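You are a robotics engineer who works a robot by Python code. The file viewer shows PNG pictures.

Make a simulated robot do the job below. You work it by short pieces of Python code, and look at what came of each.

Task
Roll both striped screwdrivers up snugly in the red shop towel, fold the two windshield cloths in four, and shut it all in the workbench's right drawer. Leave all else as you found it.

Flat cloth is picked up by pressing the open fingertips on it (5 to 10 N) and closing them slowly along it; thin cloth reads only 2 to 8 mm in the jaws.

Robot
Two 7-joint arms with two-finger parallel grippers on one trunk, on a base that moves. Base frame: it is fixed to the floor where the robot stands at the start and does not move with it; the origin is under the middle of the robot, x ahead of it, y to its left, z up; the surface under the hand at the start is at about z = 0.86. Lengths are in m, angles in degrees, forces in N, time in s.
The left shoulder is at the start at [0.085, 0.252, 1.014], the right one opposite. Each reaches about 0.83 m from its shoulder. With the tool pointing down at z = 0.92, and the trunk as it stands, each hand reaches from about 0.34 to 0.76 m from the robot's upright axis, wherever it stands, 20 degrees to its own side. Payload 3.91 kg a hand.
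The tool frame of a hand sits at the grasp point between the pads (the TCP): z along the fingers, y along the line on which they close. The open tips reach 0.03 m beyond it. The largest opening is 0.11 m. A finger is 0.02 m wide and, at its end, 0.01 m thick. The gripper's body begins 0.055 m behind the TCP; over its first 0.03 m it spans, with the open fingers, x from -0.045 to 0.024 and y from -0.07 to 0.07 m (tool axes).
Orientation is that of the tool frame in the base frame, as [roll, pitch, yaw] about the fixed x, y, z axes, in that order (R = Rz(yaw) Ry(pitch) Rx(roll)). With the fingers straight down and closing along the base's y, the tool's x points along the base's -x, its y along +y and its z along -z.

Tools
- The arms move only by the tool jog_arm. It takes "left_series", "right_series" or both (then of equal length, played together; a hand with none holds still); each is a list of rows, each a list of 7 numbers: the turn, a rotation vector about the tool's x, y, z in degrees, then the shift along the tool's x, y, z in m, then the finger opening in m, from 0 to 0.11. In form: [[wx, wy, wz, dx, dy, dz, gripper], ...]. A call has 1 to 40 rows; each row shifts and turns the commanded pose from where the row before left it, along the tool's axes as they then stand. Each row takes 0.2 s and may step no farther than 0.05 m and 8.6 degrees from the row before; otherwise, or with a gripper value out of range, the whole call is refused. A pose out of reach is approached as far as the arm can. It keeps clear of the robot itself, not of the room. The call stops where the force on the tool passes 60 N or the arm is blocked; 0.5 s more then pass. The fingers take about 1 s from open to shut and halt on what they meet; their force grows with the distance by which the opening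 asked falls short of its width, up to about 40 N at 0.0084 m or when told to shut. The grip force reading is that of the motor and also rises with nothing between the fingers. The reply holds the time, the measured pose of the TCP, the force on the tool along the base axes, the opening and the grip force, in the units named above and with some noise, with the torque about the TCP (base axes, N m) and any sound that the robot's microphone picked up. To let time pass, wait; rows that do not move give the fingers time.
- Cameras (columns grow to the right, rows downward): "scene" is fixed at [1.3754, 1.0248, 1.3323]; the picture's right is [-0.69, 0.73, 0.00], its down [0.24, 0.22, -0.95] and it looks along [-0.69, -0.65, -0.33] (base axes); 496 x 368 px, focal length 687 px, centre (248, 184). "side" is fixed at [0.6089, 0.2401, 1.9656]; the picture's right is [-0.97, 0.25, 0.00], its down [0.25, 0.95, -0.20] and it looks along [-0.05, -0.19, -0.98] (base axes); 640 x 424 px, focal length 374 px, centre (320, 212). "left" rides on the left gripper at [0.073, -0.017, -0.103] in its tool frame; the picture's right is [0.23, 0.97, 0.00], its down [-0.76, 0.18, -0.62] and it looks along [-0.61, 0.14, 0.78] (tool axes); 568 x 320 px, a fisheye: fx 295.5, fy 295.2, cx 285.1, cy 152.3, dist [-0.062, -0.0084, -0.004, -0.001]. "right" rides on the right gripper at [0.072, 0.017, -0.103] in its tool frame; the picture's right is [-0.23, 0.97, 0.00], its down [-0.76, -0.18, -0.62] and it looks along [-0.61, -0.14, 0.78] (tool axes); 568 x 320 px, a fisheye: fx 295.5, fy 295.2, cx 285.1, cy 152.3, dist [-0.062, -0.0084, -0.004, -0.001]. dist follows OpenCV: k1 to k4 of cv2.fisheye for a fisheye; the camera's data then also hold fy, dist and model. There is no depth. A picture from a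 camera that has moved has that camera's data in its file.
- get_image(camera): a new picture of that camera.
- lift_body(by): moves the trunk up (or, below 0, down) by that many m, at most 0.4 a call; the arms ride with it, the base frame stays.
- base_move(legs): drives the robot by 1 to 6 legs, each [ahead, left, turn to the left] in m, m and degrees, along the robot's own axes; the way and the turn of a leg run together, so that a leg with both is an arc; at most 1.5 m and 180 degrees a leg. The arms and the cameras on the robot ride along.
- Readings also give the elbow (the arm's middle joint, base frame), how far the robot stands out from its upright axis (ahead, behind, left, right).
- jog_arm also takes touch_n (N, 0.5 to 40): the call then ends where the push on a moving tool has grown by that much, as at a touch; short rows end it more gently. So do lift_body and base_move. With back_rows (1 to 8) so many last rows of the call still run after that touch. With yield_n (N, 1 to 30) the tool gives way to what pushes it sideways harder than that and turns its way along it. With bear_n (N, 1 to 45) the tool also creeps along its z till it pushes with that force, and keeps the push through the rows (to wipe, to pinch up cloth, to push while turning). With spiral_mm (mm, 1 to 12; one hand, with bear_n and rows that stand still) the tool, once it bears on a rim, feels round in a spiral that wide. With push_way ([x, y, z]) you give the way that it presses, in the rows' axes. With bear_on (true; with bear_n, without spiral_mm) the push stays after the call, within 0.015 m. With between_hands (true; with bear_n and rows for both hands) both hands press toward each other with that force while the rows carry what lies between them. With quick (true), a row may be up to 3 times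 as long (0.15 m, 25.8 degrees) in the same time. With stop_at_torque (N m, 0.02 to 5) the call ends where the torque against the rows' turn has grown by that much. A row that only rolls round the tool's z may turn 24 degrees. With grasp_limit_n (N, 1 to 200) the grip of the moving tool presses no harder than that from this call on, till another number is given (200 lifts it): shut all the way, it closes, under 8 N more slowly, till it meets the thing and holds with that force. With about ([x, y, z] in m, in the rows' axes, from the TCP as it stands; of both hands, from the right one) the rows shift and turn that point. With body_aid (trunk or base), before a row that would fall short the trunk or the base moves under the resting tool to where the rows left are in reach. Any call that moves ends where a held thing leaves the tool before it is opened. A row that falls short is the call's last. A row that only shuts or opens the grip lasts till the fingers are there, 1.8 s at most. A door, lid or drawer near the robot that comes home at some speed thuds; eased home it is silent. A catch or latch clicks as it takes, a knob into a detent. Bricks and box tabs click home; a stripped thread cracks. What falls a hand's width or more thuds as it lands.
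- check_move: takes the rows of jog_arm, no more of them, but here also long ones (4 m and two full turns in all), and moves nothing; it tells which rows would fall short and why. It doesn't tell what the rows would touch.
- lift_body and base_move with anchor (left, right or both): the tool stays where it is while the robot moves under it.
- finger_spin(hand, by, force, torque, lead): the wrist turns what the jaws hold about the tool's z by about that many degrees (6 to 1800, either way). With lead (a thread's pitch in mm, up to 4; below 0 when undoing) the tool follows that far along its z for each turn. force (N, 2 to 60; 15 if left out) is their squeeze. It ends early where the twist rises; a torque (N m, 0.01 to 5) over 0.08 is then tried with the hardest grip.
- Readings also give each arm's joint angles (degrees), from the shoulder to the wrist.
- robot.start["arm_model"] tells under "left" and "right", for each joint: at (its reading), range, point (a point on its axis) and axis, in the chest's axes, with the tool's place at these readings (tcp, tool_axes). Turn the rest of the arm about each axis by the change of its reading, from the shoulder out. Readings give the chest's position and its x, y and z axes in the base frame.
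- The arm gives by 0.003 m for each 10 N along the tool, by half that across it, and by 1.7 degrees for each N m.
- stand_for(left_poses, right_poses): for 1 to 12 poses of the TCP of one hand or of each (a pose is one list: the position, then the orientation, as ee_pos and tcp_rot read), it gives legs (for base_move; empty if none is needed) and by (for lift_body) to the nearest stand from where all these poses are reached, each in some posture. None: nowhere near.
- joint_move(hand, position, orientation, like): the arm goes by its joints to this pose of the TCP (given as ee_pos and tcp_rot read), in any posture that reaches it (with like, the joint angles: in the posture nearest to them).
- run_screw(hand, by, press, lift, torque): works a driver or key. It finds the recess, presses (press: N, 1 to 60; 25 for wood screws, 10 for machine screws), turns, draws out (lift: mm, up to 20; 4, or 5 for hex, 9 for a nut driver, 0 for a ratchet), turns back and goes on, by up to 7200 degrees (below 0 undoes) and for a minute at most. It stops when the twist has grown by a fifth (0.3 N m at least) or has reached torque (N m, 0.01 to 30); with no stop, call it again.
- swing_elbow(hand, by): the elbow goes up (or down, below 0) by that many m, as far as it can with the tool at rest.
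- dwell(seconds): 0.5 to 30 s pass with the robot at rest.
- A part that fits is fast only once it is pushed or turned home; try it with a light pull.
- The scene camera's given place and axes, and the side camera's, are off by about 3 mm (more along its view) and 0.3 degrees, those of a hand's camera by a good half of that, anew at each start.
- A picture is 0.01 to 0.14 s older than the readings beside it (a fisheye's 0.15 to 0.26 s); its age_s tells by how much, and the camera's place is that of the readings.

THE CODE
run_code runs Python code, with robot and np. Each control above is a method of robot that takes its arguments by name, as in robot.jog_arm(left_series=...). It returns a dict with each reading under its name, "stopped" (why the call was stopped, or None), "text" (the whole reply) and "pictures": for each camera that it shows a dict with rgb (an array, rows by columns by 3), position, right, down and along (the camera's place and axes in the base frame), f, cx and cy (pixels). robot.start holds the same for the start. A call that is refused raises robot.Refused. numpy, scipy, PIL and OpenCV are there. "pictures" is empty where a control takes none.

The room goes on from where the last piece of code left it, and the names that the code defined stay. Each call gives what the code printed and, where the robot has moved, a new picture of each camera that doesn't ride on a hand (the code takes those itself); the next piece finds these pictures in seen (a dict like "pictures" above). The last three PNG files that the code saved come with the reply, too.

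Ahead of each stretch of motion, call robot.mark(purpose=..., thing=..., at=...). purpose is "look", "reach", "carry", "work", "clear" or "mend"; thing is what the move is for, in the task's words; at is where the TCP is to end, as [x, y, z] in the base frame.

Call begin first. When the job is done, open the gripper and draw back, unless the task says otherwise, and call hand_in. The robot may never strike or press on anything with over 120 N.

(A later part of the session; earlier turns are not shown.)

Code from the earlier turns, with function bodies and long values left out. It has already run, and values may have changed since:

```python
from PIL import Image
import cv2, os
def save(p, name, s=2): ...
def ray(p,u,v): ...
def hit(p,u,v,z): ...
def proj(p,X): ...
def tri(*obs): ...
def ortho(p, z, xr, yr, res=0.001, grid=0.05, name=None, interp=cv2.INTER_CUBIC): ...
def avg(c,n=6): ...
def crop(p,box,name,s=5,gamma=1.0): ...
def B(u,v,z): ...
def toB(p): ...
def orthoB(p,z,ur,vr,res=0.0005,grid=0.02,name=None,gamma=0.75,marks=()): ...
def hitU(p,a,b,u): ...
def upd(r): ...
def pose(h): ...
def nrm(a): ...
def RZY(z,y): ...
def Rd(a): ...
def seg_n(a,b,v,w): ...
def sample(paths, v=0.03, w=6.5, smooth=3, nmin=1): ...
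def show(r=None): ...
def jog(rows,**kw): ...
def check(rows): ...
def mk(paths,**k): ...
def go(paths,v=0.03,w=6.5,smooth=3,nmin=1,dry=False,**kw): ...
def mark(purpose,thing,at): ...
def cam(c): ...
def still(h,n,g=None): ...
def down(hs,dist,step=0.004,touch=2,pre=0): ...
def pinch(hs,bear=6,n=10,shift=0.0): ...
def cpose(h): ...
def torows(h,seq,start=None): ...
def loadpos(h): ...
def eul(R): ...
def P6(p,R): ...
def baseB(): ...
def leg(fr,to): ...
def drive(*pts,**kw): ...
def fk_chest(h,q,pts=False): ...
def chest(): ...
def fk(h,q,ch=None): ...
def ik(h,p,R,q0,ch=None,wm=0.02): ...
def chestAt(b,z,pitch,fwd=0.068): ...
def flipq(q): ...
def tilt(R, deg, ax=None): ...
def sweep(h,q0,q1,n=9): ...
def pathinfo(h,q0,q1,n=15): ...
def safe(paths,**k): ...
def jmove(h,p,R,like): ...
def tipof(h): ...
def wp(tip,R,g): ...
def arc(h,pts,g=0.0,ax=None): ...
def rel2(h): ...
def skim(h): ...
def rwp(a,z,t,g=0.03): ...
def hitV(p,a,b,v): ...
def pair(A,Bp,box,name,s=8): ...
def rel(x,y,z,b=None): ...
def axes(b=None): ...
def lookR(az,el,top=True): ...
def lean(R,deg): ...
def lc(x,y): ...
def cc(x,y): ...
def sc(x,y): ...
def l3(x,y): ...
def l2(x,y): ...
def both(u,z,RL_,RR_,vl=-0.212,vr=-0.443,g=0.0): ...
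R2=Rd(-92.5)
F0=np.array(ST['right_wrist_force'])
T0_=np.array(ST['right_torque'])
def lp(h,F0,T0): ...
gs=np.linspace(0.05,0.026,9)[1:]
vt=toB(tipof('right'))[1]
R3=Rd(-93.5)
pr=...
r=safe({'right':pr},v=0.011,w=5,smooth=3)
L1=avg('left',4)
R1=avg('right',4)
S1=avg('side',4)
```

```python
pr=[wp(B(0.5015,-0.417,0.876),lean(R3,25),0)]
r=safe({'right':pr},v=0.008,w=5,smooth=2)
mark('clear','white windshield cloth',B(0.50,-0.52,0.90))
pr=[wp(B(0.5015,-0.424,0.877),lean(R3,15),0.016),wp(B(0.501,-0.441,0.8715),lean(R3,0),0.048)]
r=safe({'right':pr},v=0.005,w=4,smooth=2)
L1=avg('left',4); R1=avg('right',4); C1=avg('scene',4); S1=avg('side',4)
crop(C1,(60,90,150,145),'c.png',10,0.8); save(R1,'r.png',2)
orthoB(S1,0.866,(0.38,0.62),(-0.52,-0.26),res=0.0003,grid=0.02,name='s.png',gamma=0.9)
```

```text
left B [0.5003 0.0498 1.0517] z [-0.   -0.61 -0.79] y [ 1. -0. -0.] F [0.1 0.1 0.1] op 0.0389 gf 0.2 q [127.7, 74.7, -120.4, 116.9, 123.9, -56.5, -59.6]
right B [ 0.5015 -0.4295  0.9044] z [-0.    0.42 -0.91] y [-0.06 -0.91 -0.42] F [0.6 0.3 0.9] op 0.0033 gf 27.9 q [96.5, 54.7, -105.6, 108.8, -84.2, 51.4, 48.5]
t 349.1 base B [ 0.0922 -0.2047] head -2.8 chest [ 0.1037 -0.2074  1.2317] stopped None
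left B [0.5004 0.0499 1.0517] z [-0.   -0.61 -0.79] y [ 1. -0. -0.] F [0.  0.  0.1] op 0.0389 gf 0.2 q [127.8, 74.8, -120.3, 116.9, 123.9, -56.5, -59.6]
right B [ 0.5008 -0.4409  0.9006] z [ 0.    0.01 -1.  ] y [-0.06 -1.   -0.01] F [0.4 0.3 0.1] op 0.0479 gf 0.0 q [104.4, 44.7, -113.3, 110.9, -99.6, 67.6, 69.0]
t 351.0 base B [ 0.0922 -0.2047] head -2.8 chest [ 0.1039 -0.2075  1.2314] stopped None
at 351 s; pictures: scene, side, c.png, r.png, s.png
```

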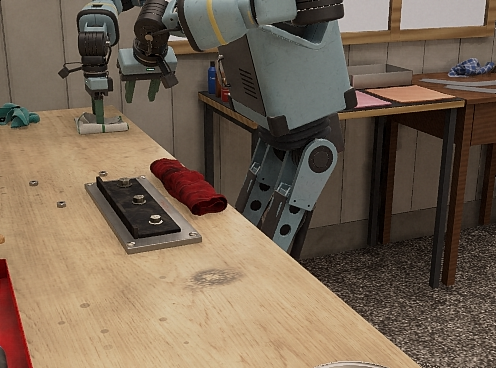

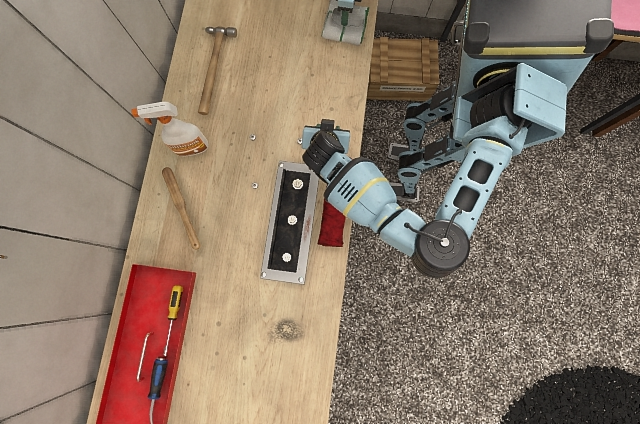

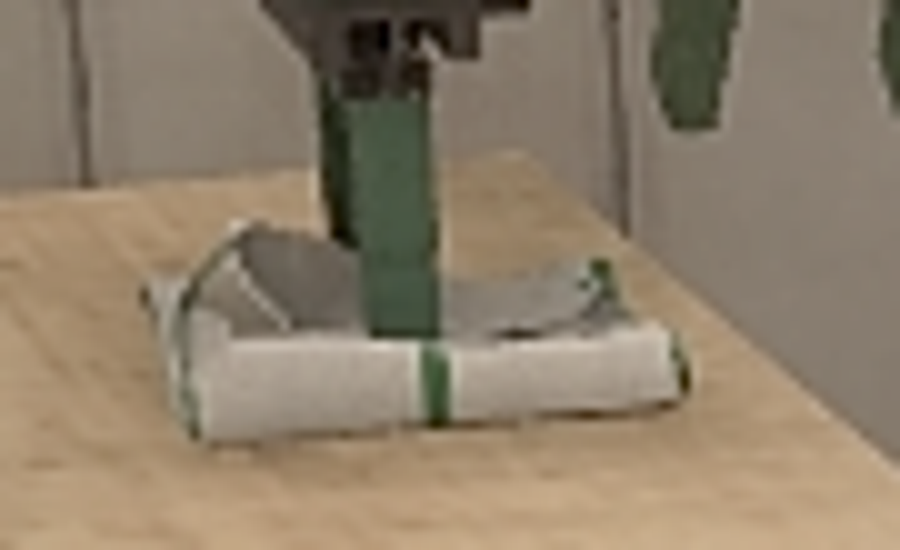

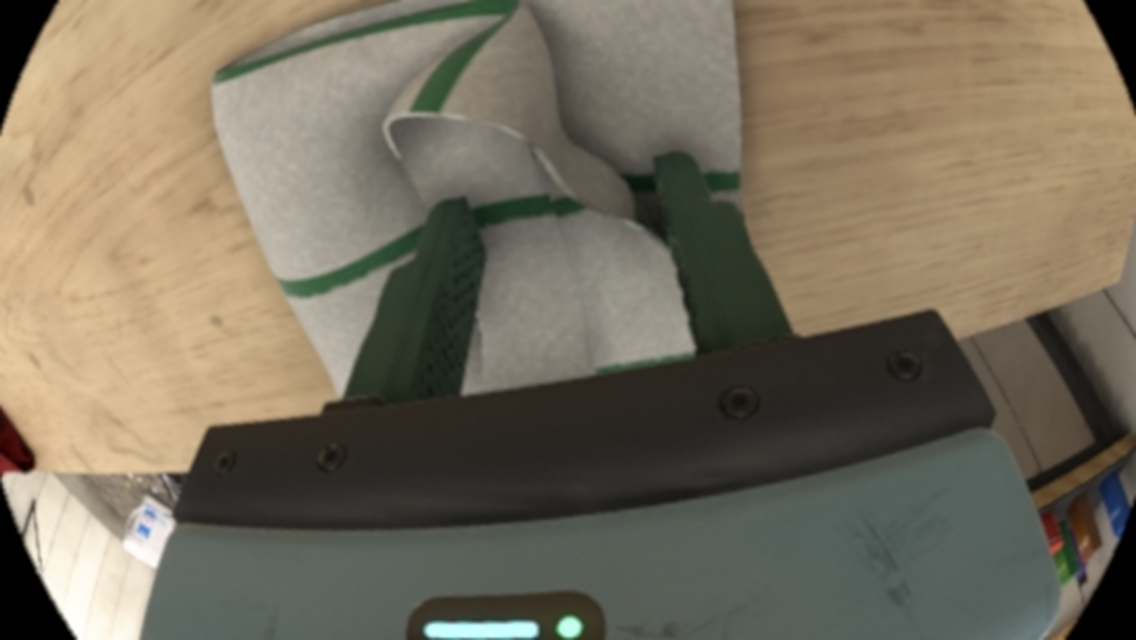

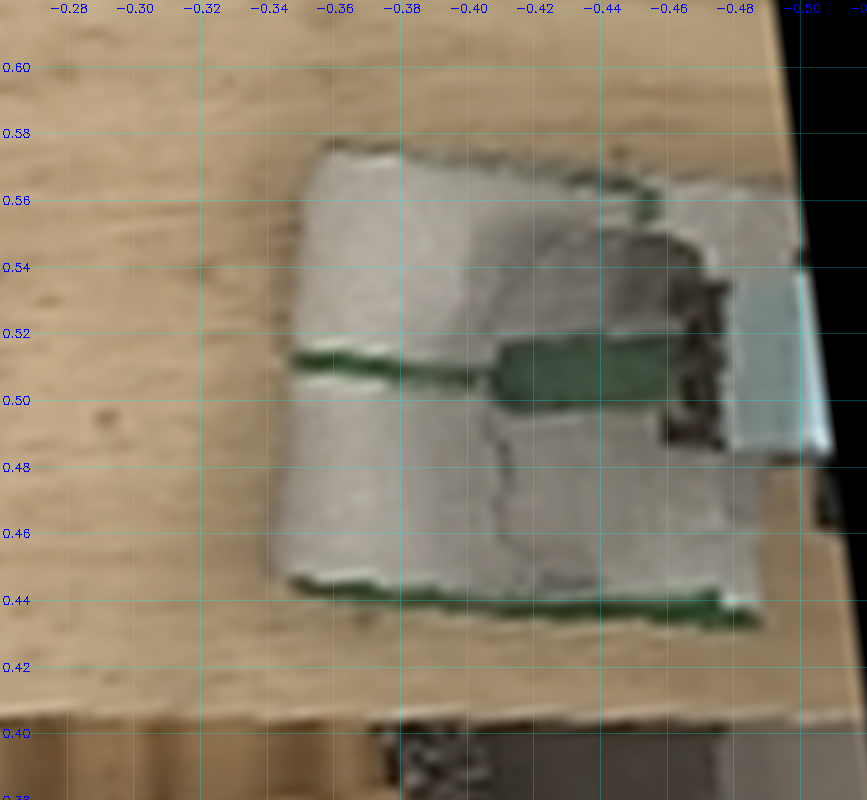

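```python
r=safe({'right':[wp(B(0.503,-0.435,0.885),R3,0.048),wp(B(0.505,-0.422,0.895),R3,0.048)]},v=0.008,w=4,smooth=2)
L1=avg('left',4); R1=avg('right',4); C1=avg('scene',4); S1=avg('side',4)
crop(C1,(60,90,150,145),'c.png',10,0.8); save(R1,'r.png',2)
orthoB(S1,0.866,(0.38,0.62),(-0.52,-0.26),res=0.0003,grid=0.02,name='s.png',gamma=0.9)
```

```text
left B [0.5004 0.0499 1.0516] z [-0.   -0.61 -0.79] y [ 1. -0. -0.] F [-0.1  0.2  0.2] op 0.0389 gf 0.0 q [127.7, 74.8, -120.3, 116.9, 123.9, -56.5, -59.6]
right B [ 0.5052 -0.422   0.9248] z [-0. -0. -1.] y [-0.06 -1.    0.  ] F [0.4 0.2 0.1] op 0.0479 gf 0.0 q [106.3, 42.2, -111.3, 111.2, -96.9, 70.7, 70.7]
t 352.6 base B [ 0.0922 -0.2047] head -2.8 chest [ 0.104  -0.2074  1.2314] stopped None
at 353 s; pictures: scene, side, c.png, r.png, s.png
```

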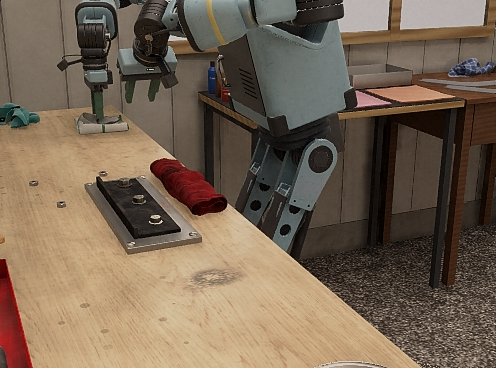

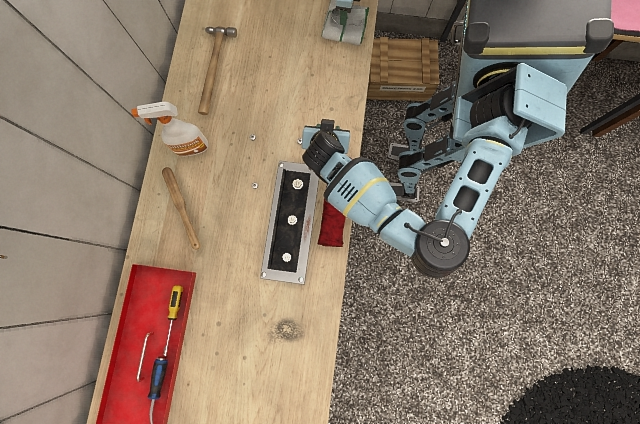

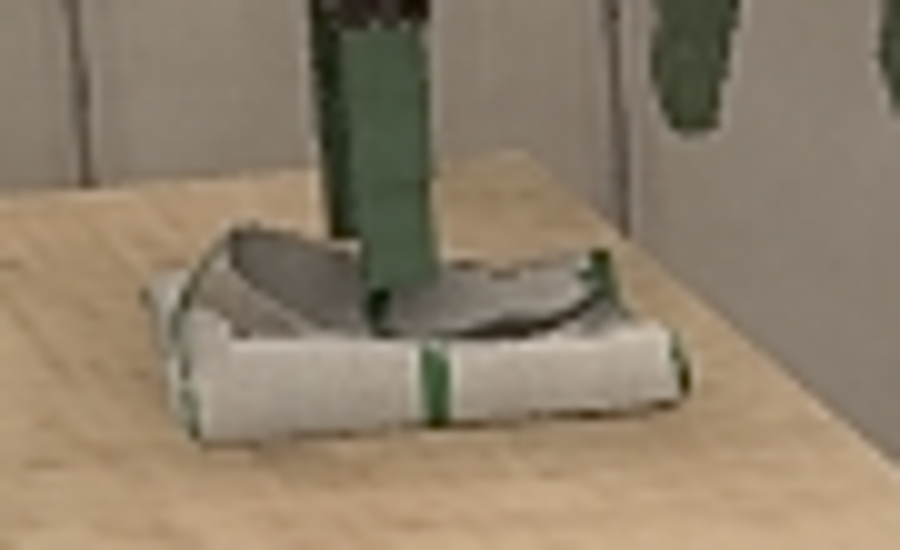

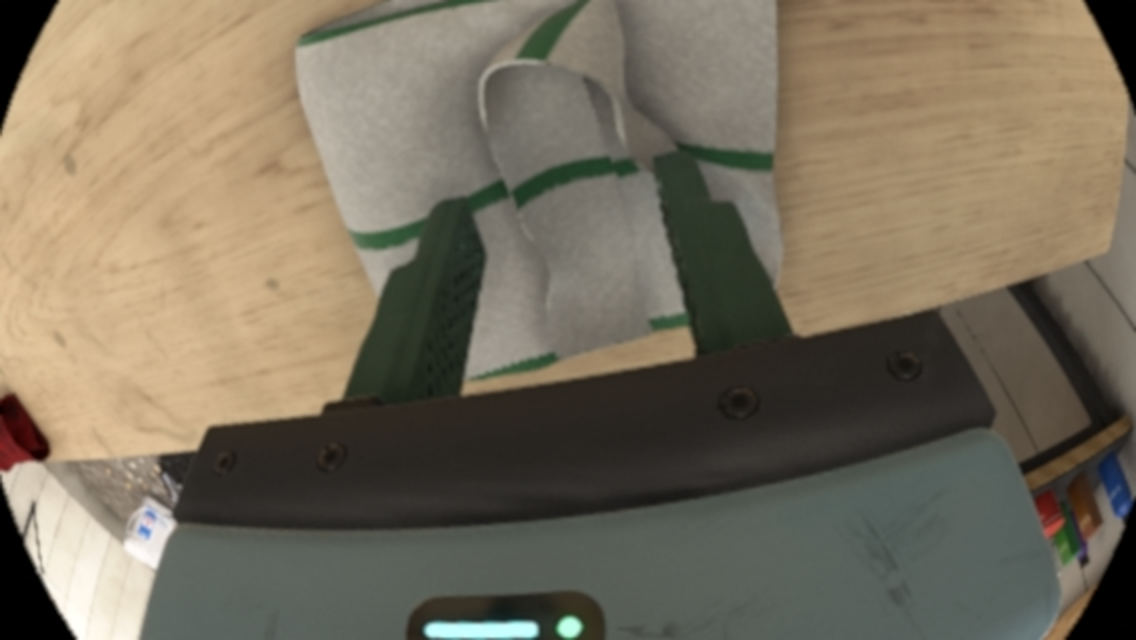

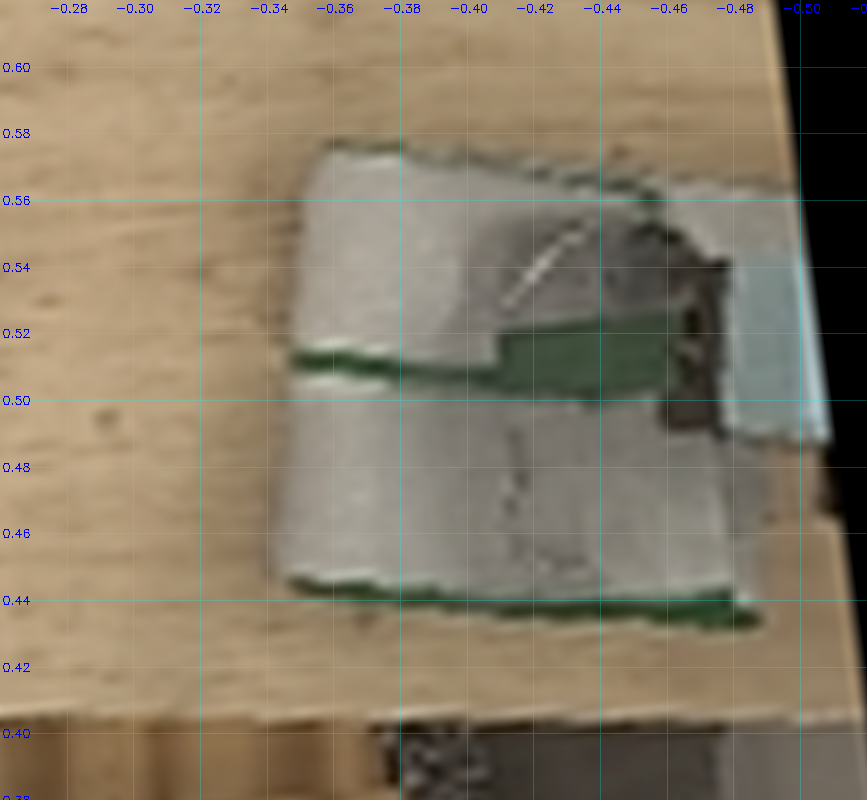

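```python
print([toB(hit(R1,257,99,z)) for z in(0.872,0.88,0.888)])
R4=lean(R3,-1.0)
mark('work','white windshield cloth (smooth the folded-back lip out)',B(0.513,-0.435,0.897))
r=safe({'right':[wp(B(0.510,-0.40,0.903),R4,0.025),wp(B(0.513,-0.383,0.898),R4,0.004),wp(B(0.513,-0.383,0.874),R4,0.004)]},v=0.008,w=4,smooth=2)
r=down(['right'],0.014,0.002,2)
R1=avg('right',4); save(R1,'r.png',2)
```

```text
[array([ 0.5019, -0.4024,  0.872 ]), array([ 0.5058, -0.4044,  0.88  ]), array([ 0.5096, -0.4064,  0.888 ])]
left B [0.5004 0.0499 1.0516] z [-0.   -0.61 -0.79] y [ 1. -0. -0.] F [0.  0.2 0.2] op 0.0389 gf 0.0 q [128.1, 74.9, -120.1, 117.1, 123.8, -56.8, -59.3]
right B [ 0.513  -0.3824  0.9042] z [-0.   -0.02 -1.  ] y [-0.05 -1.    0.02] F [0.3 0.  0.2] op 0.0033 gf 0.0 q [104.5, 34.4, -111.8, 106.8, -97.8, 70.0, 74.4]
t 355.2 base B [ 0.0922 -0.2047] head -2.8 chest [ 0.1045 -0.2075  1.2304] stopped None
left B [0.5003 0.0498 1.0516] z [-0.   -0.61 -0.79] y [ 1. -0. -0.] F [-0.1  0.3  0.1] op 0.0389 gf 0.0 q [128.1, 74.9, -120.1, 117.1, 123.8, -56.8, -59.3]
right B [ 0.5129 -0.3828  0.8991] z [-0.   -0.02 -1.  ] y [-0.05 -1.    0.02] F [ 0.2 -0.3  1. ] op 0.003 gf 0.2 q [103.9, 34.3, -112.0, 106.4, -98.4, 69.6, 74.4]
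t 356.7 base B [ 0.0922 -0.2047] head -2.8 chest [ 0.1045 -0.2076  1.2304] stopped stopped in row 5 (right hand): the force on the tool changed by as much as was asked; the commanded pose now lies on the row's line, as far along as the tool got
at 357 s; pictures: scene, side, r.png
```

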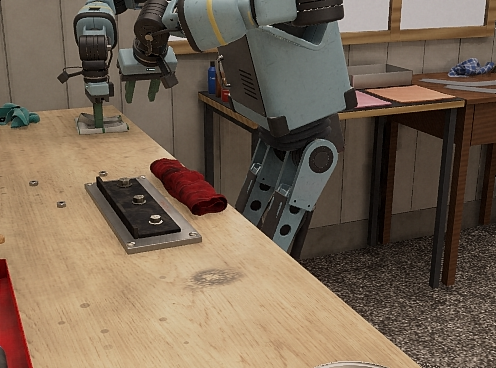

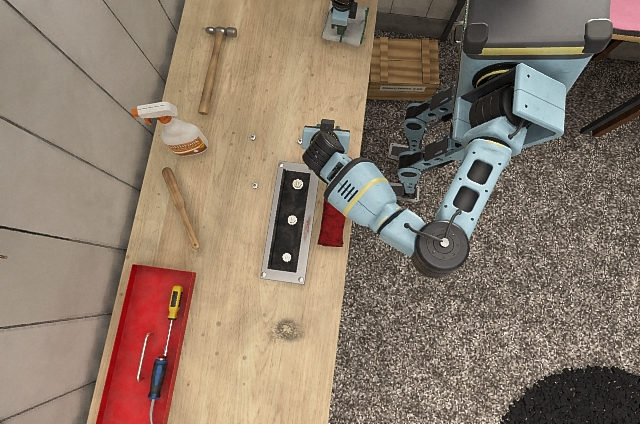

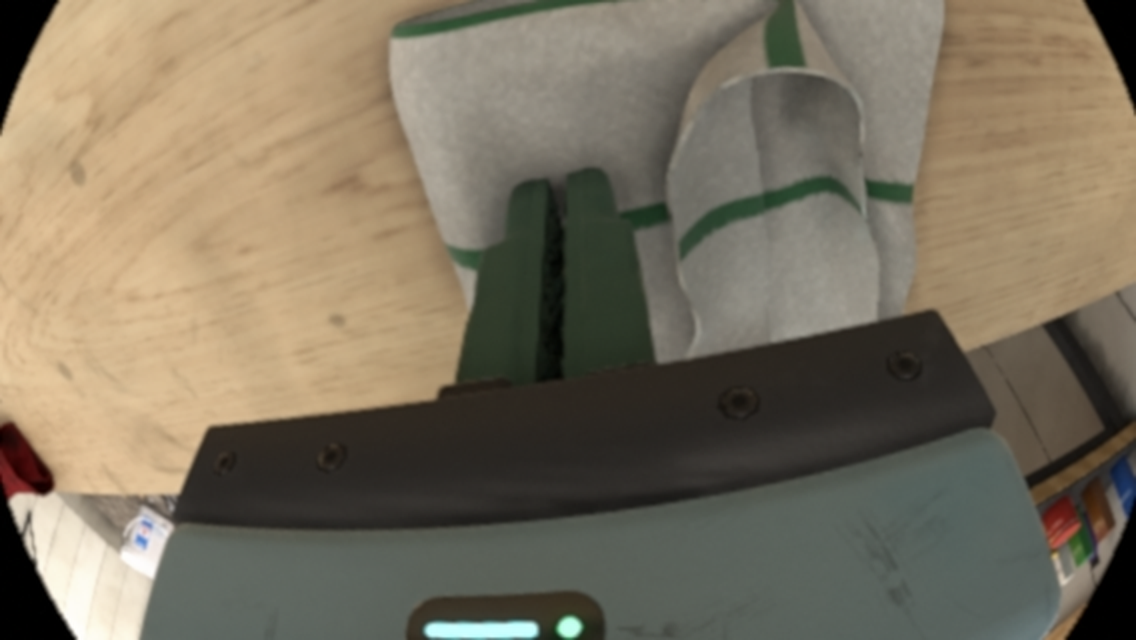

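```python
n=16; gs=np.linspace(0.004,0.104,n+1)[1:]
r=jog({'right':still('right',2,0.004)+[[0,0,0,0,0.05/n,0,float(g)] for g in gs]+still('right',1,0.104)},bear_n=4); show(r)
R1=avg('right',4); C1=avg('scene',4); S1=avg('side',4)
crop(C1,(60,90,150,145),'c.png',10,0.8); save(R1,'r.png',2)
orthoB(S1,0.866,(0.38,0.62),(-0.52,-0.26),res=0.0003,grid=0.02,name='s.png',gamma=0.9)
```

```text
left B [0.5002 0.05   1.0517] z [-0.   -0.61 -0.79] y [ 1. -0. -0.] F [-0.1 -0.   0.2] op 0.0389 gf 0.1 q [128.1, 74.9, -120.1, 117.1, 123.8, -56.8, -59.3]
right B [ 0.5098 -0.4317  0.8962] z [-0.   -0.01 -1.  ] y [-0.05 -1.    0.01] F [0.2 1.5 3.3] op 0.1036 gf 0.4 q [103.9, 42.0, -112.7, 108.4, -99.3, 68.5, 68.8]
t 360.7 base B [ 0.0922 -0.2047] head -2.8 chest [ 0.1043 -0.2074  1.2304] stopped None
at 361 s; pictures: scene, side, c.png, r.png, s.png
```

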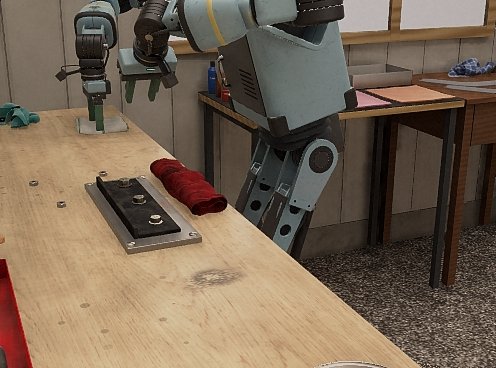

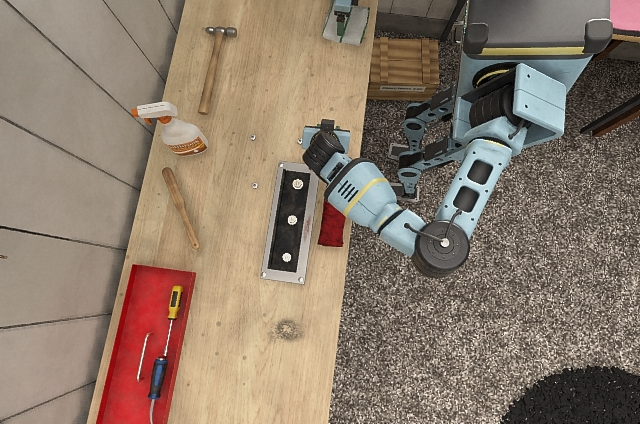

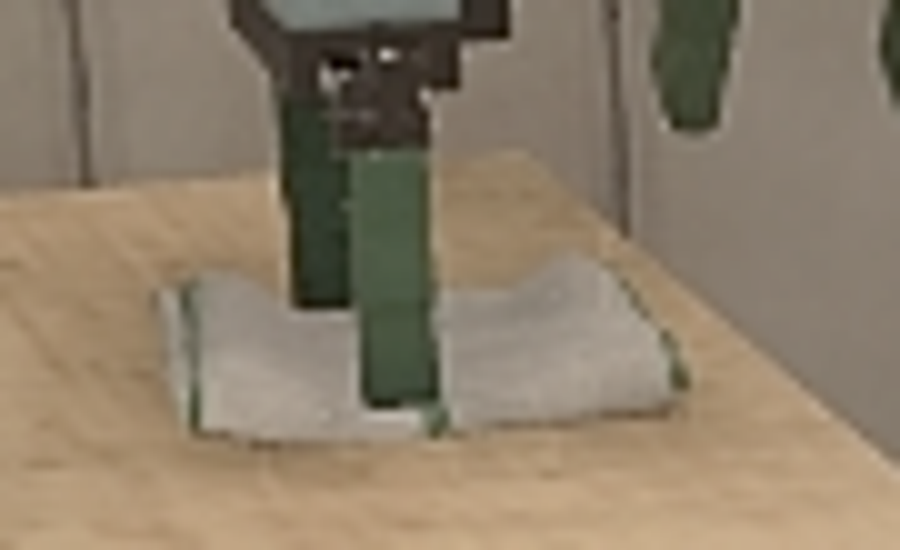

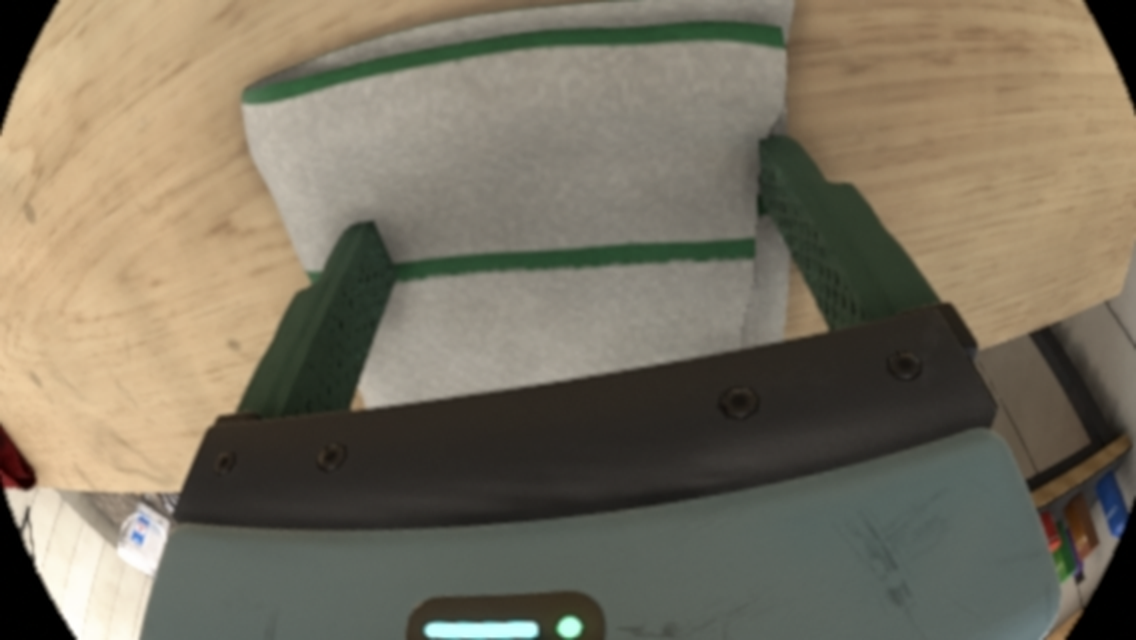

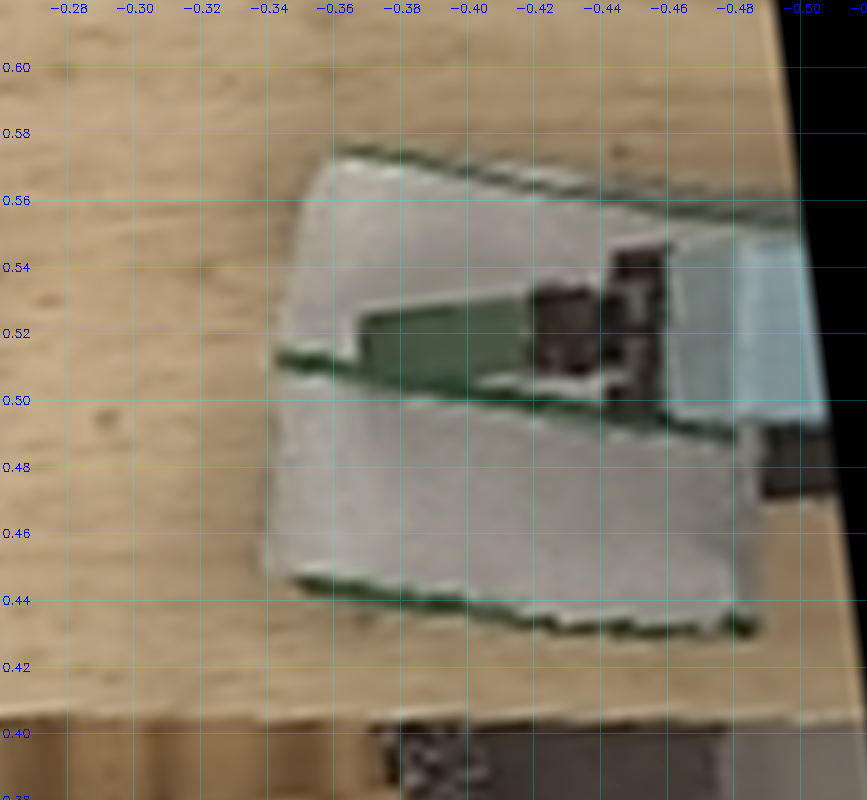

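```python
mark('reach','teal windshield cloth',B(0.67,-0.55,1.01))
r=safe({'right':[(B(0.51,-0.432,0.935),R3,0.104),(B(0.58,-0.49,1.0),tilt(Rd(-90),-20),0.10),(B(0.675,-0.56,1.01),tilt(Rd(-90),-42),0.10)]},v=0.025,w=6)
if r:
    R1=avg('right',10); C1=avg('scene',6); S1=avg('side',4)
    crop(C1,(0,90,150,145),'c.png',8,0.8); save(R1,'r.png',2.5)
    orthoB(S1,0.866,(0.38,0.62),(-0.52,-0.26),res=0.0003,grid=0.02,name='s.png',gamma=0.9)
```

```text
left B [0.5005 0.0498 1.0517] z [-0.   -0.61 -0.79] y [ 1. -0. -0.] F [0.  0.  0.2] op 0.0389 gf 0.0 q [128.1, 74.9, -120.1, 117.1, 123.8, -56.8, -59.3]
right B [ 0.6753 -0.5597  1.0101] z [ 0.67 -0.01 -0.75] y [-0.   -1.    0.01] F [ 0.1 -0.1  0.1] op 0.1007 gf 0.0 q [109.6, 56.6, -108.0, 101.0, -127.3, 47.9, 59.7]
t 363.6 base B [ 0.0922 -0.2047] head -2.8 chest [ 0.1047 -0.2076  1.2304] stopped None
at 364 s; pictures: scene, side, c.png, r.png, s.png
```

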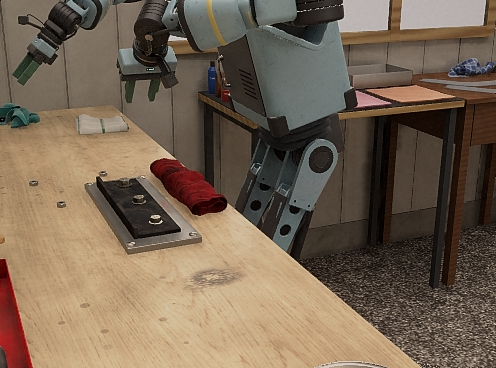

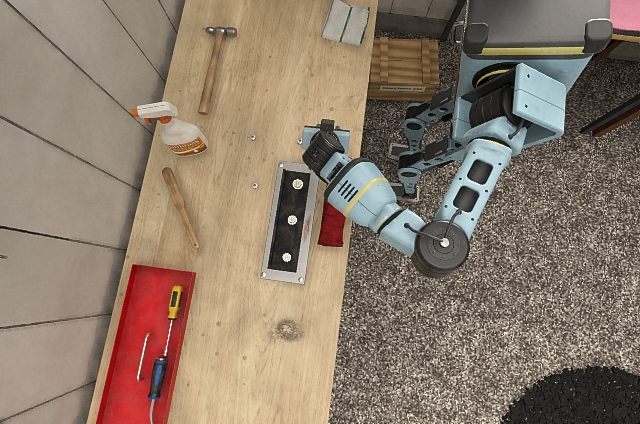

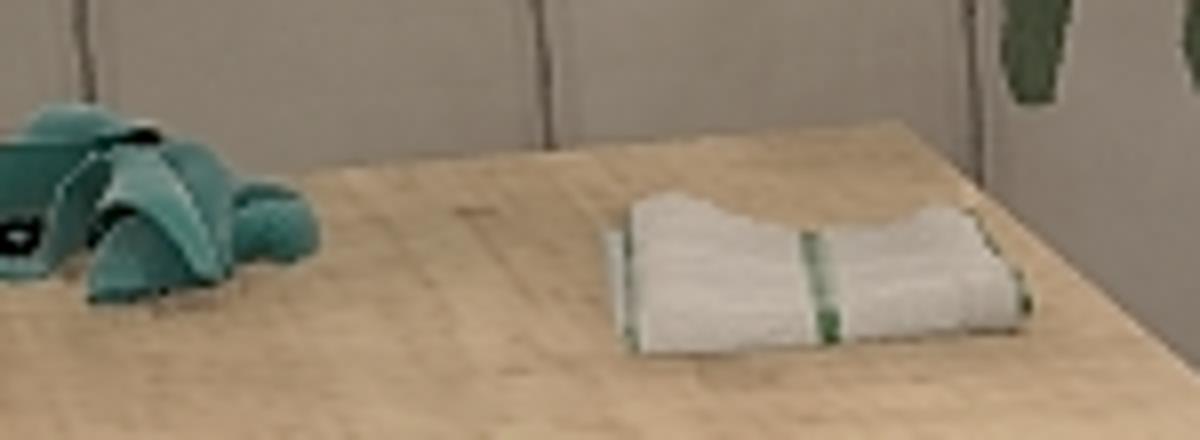

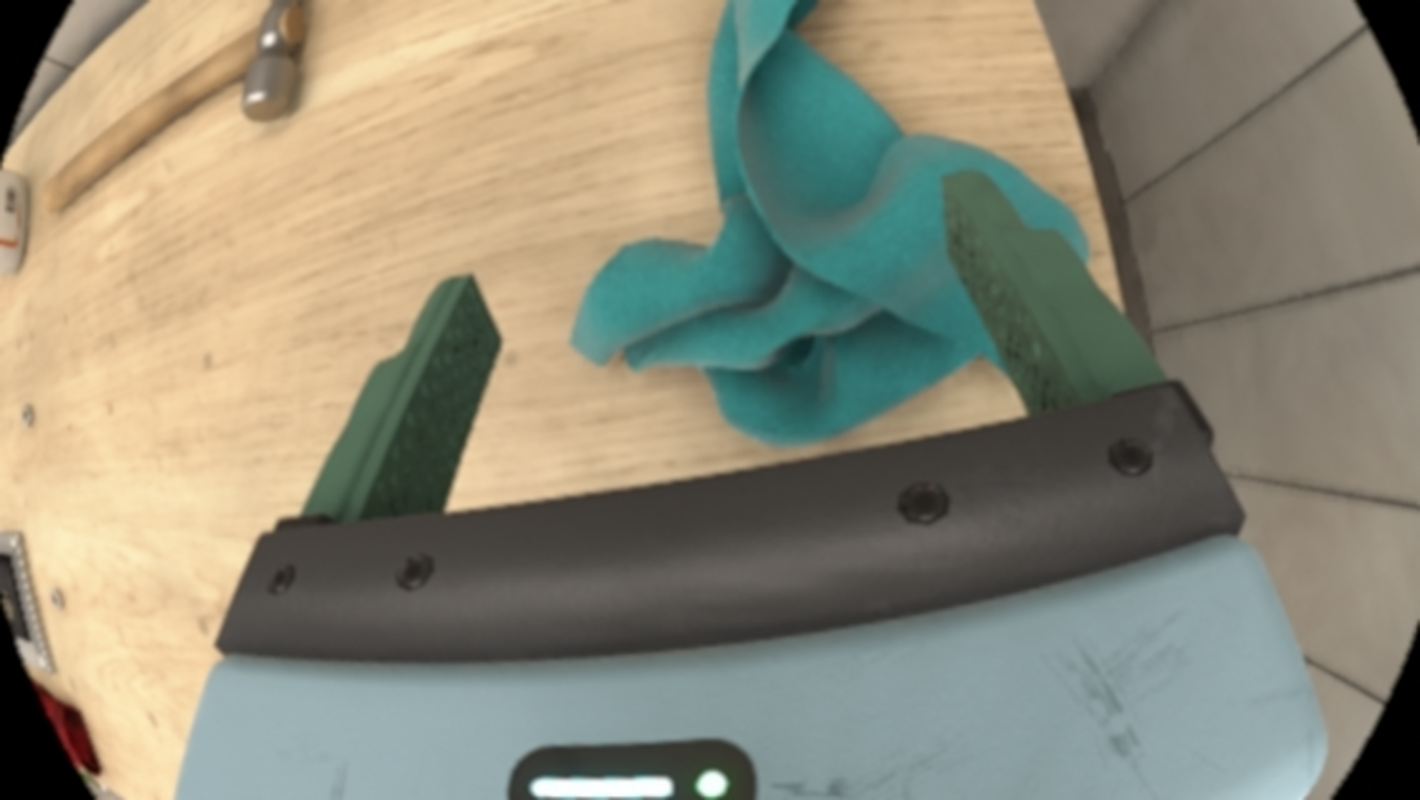

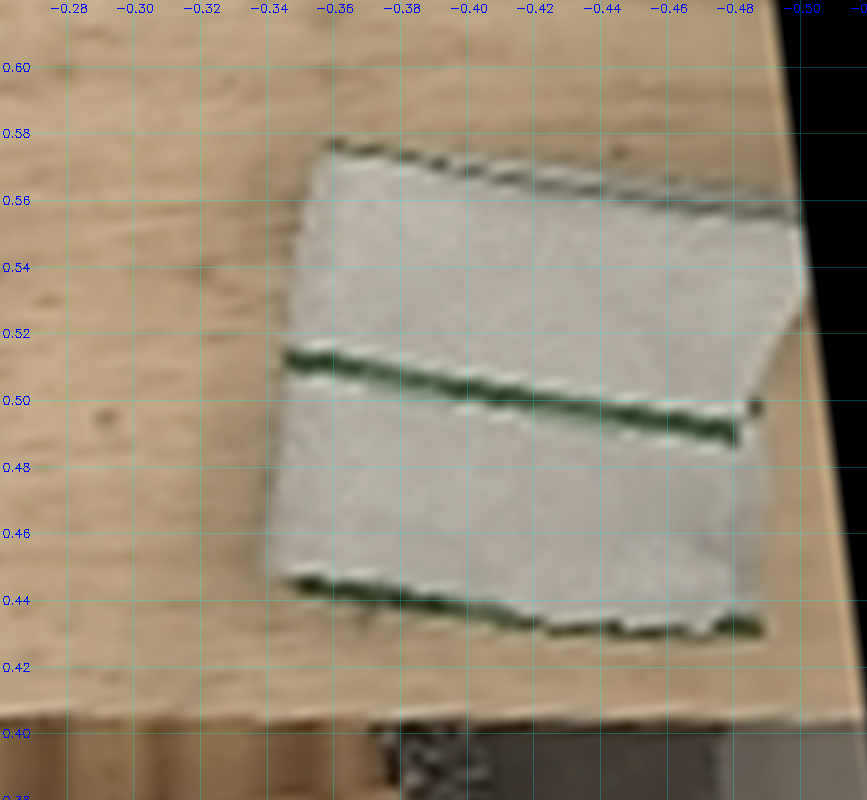

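```python
Rt1=avg('right',16)
def enh(p,box,name,s,ch=1,lo=None,hi=None):
    a=np.asarray(p['rgb'])[box[1]:box[3],box[0]:box[2]].astype(np.float32)
    b=cv2.GaussianBlur(a,(0,0),1.5); a=a+1.5*(a-b)
    a=cv2.resize(a,None,fx=s,fy=s,interpolation=cv2.INTER_CUBIC)
    lo=20 if lo is None else lo; hi=200 if hi is None else hi
    Image.fromarray(np.clip((a-lo)/(hi-lo)*255,0,255).astype(np.uint8)).save(name)
enh(Rt1,(215,0,445,190),'r.png',5)
Ct1=avg('scene',16); enh(Ct1,(0,97,48,132),'c.png',20,lo=10,hi=170)
Lt1=avg('left',10); enh(Lt1,(290,125,345,180),'l.png',14,lo=10,hi=200)
```

```text
at 364 s; pictures: r.png, c.png, l.png
```

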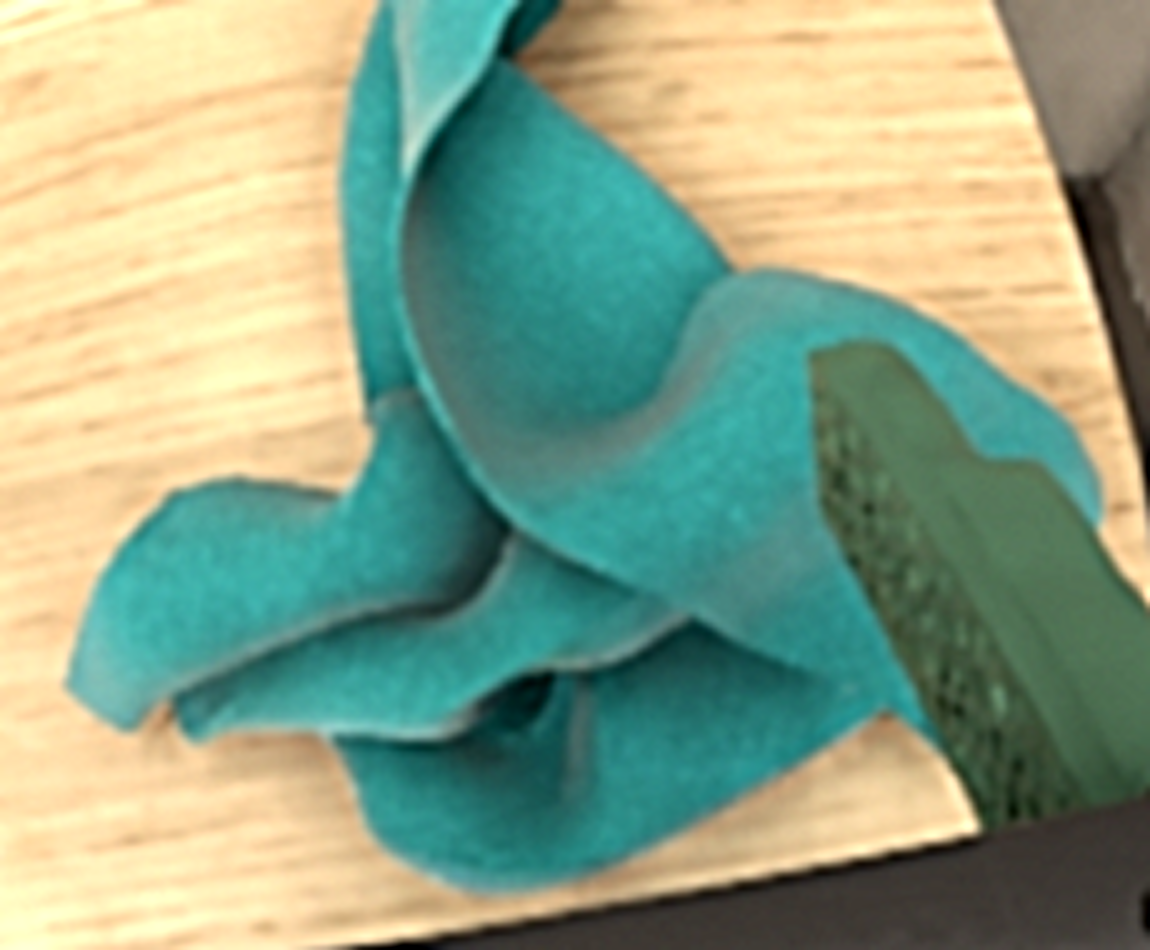

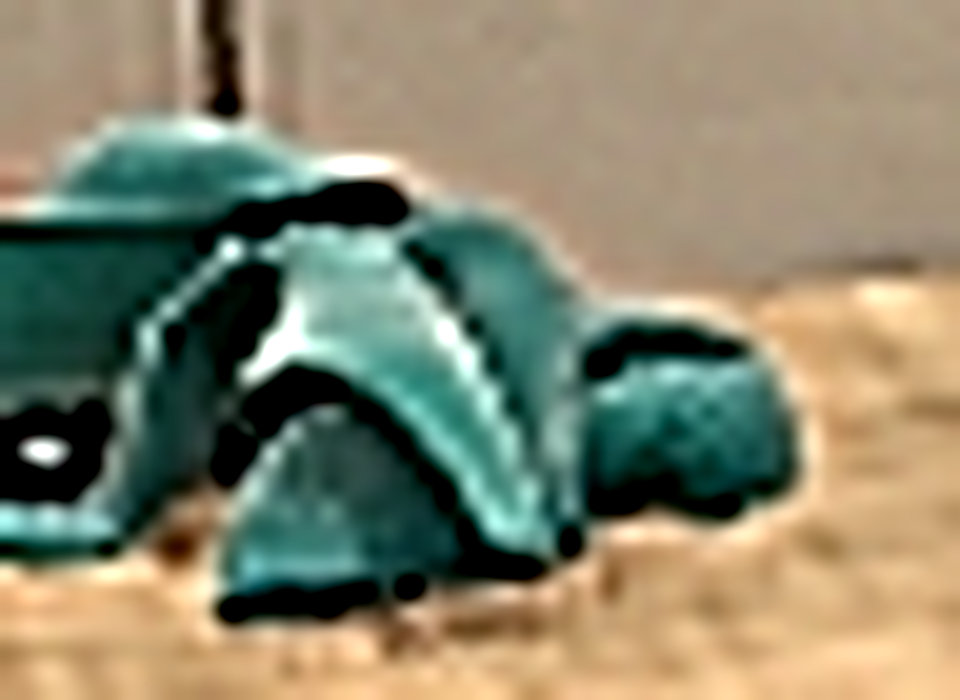

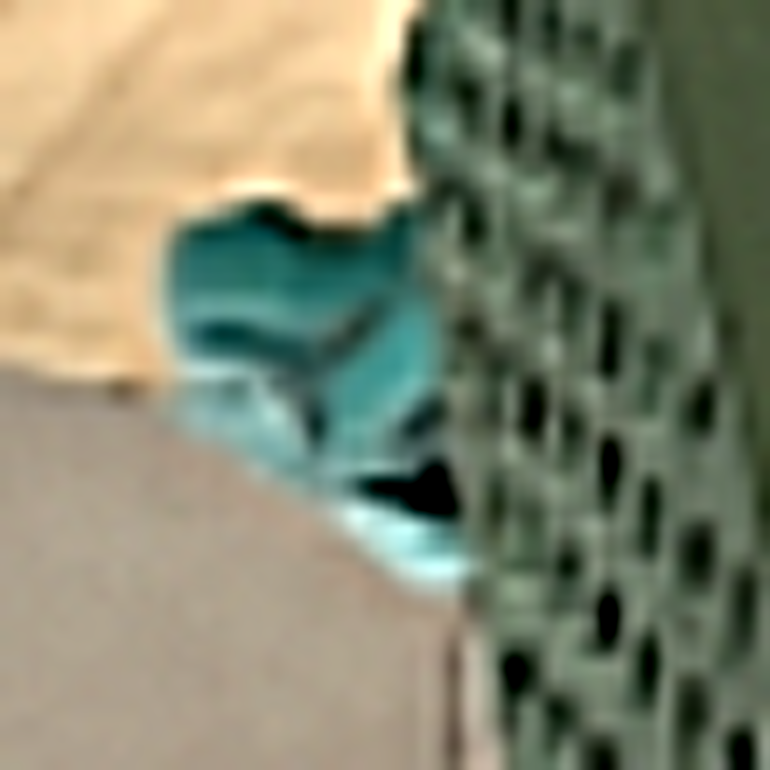

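```python
r=safe({'right':[(B(0.725,-0.58,0.995),tilt(Rd(-90),-35),0.034)]},v=0.015,w=5,nmin=4)
if r:
    Rt2=avg('right',16); enh(Rt2,(150,0,480,195),'r.png',4)
    orthoB(Rt2,0.885,(0.62,0.88),(-0.72,-0.46),res=0.0003,grid=0.02,name='r0.png',gamma=1.0)
```

```text
left B [0.5004 0.0498 1.052 ] z [-0.   -0.61 -0.79] y [ 1. -0.  0.] F [-0.1  0.5  0.1] op 0.0389 gf 0.0 q [128.3, 75.0, -120.1, 117.2, 123.8, -56.8, -59.2]
right B [ 0.7249 -0.5796  0.9959] z [ 0.58 -0.   -0.82] y [ 0. -1.  0.] F [0.2 0.2 0. ] op 0.0343 gf 0.1 q [109.5, 48.3, -109.2, 82.1, -108.9, 45.4, 42.3]
t 365.3 base B [ 0.0922 -0.2047] head -2.8 chest [ 0.1047 -0.2077  1.2299] stopped None
at 365 s; pictures: scene, side, r.png, r0.png
```

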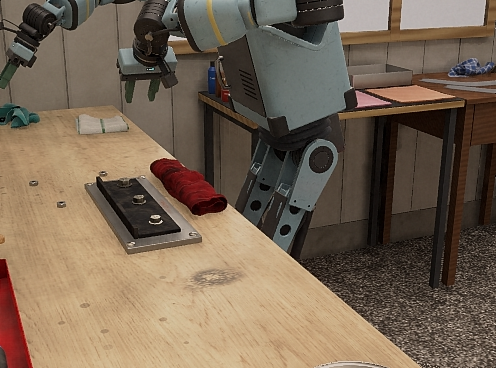

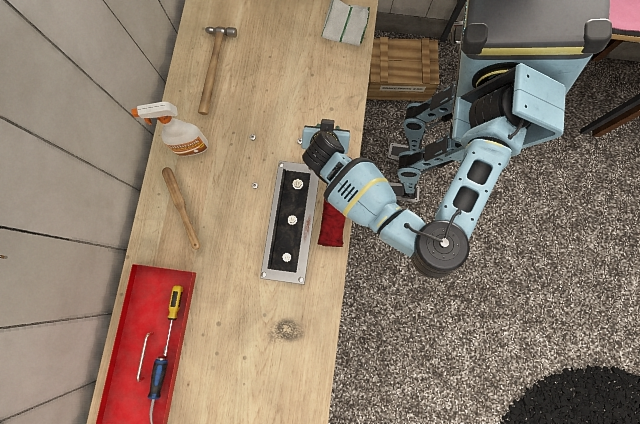

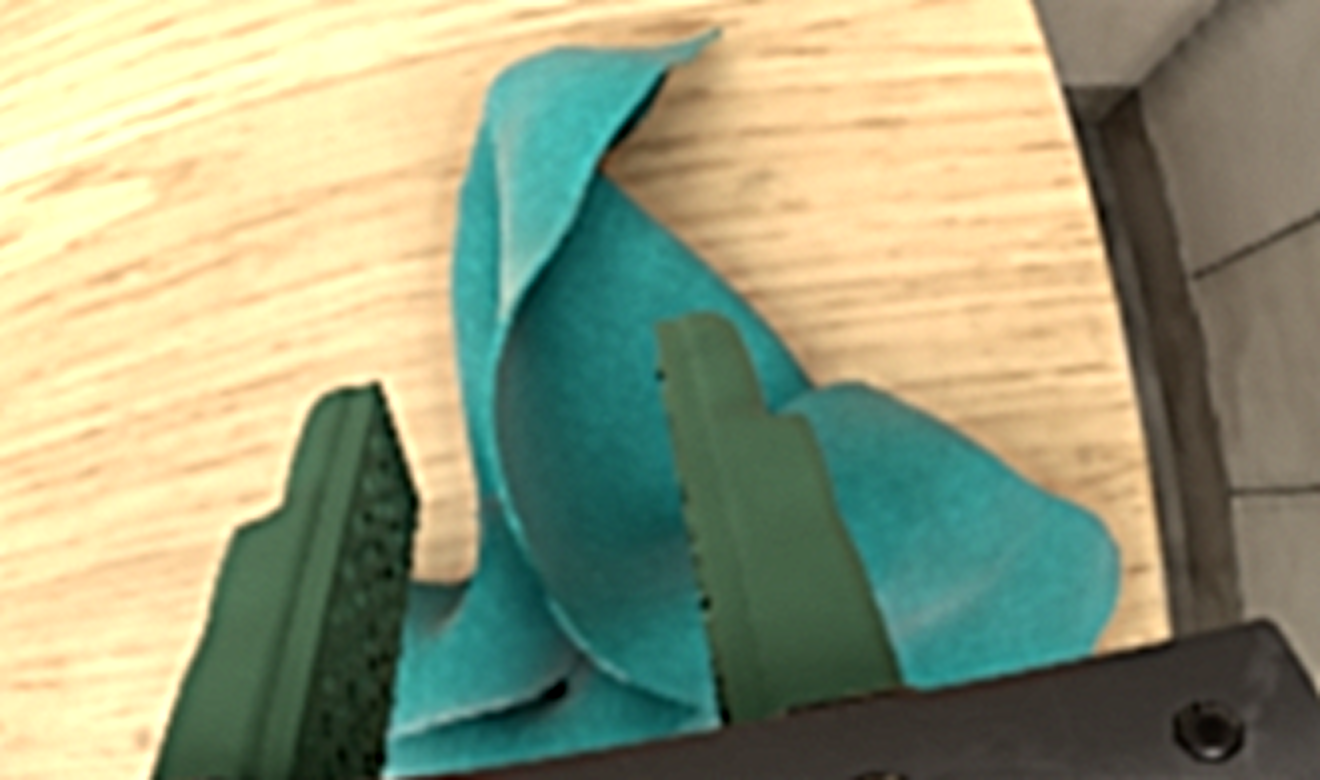

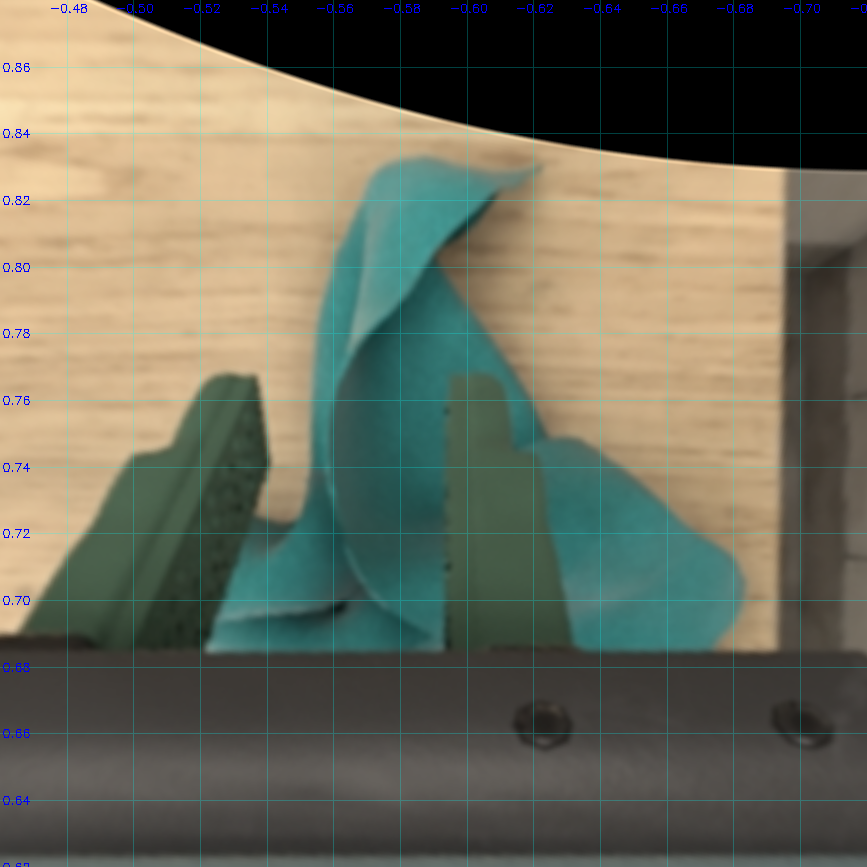

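```python
for a,t in[(0,-15),(0,-25),(0,-35),(0,-45),(-20,-30)]:
    R_=tilt(Rd(a),t); w_=wp(B(0.828,-0.61,0.872),R_,0.03)
    rows={'right':torows('right',[w_])}
    print(a,t,check(rows)[:600])
print(robot.stand_for(right_poses=[P6(*wp(B(0.828,-0.61,0.872),tilt(Rd(0),-20),0)[:2])])['text'])
for nm,obs in dict(a=[(Rt1,215+500/5-.4,55/5-.4),(Rt2,150+600/4-.4,165/4-.4)],b=[(Rt1,215+410/5-.4,165/5-.4),(Rt2,150+510/4-.4,310/4-.4)]).items():
    X,res=tri(*obs); print(nm,toB(X),np.round(res,4))
```

```text
0 -15 right hand would fall short: row 1 (row 1: the arm is stretched; short by 0.041 m and 27.0 degrees; the last pose is in reach with the trunk moved by -0.1 m; with body_aid the robot looks for a place from which the rows are in reach)
0 -25 right hand would fall short: row 1 (row 1: the arm is stretched; short by 0.017 m and 10.0 degrees; the last pose is in reach with the trunk moved by -0.15 m; with body_aid the robot looks for a place from which the rows are in reach)
0 -35 every row is in reach
0 -45 every row is in reach
-20 -30 every row is in reach
legs: [[0.15, 0.0, 0.0]]
by: -0.1
a [ 0.799  -0.5909  0.8984] [0.0002 0.0002]
b [ 0.7686 -0.5708  0.9198] [0.0001 0.0001]
at 365 s; pictures: scene, side
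```

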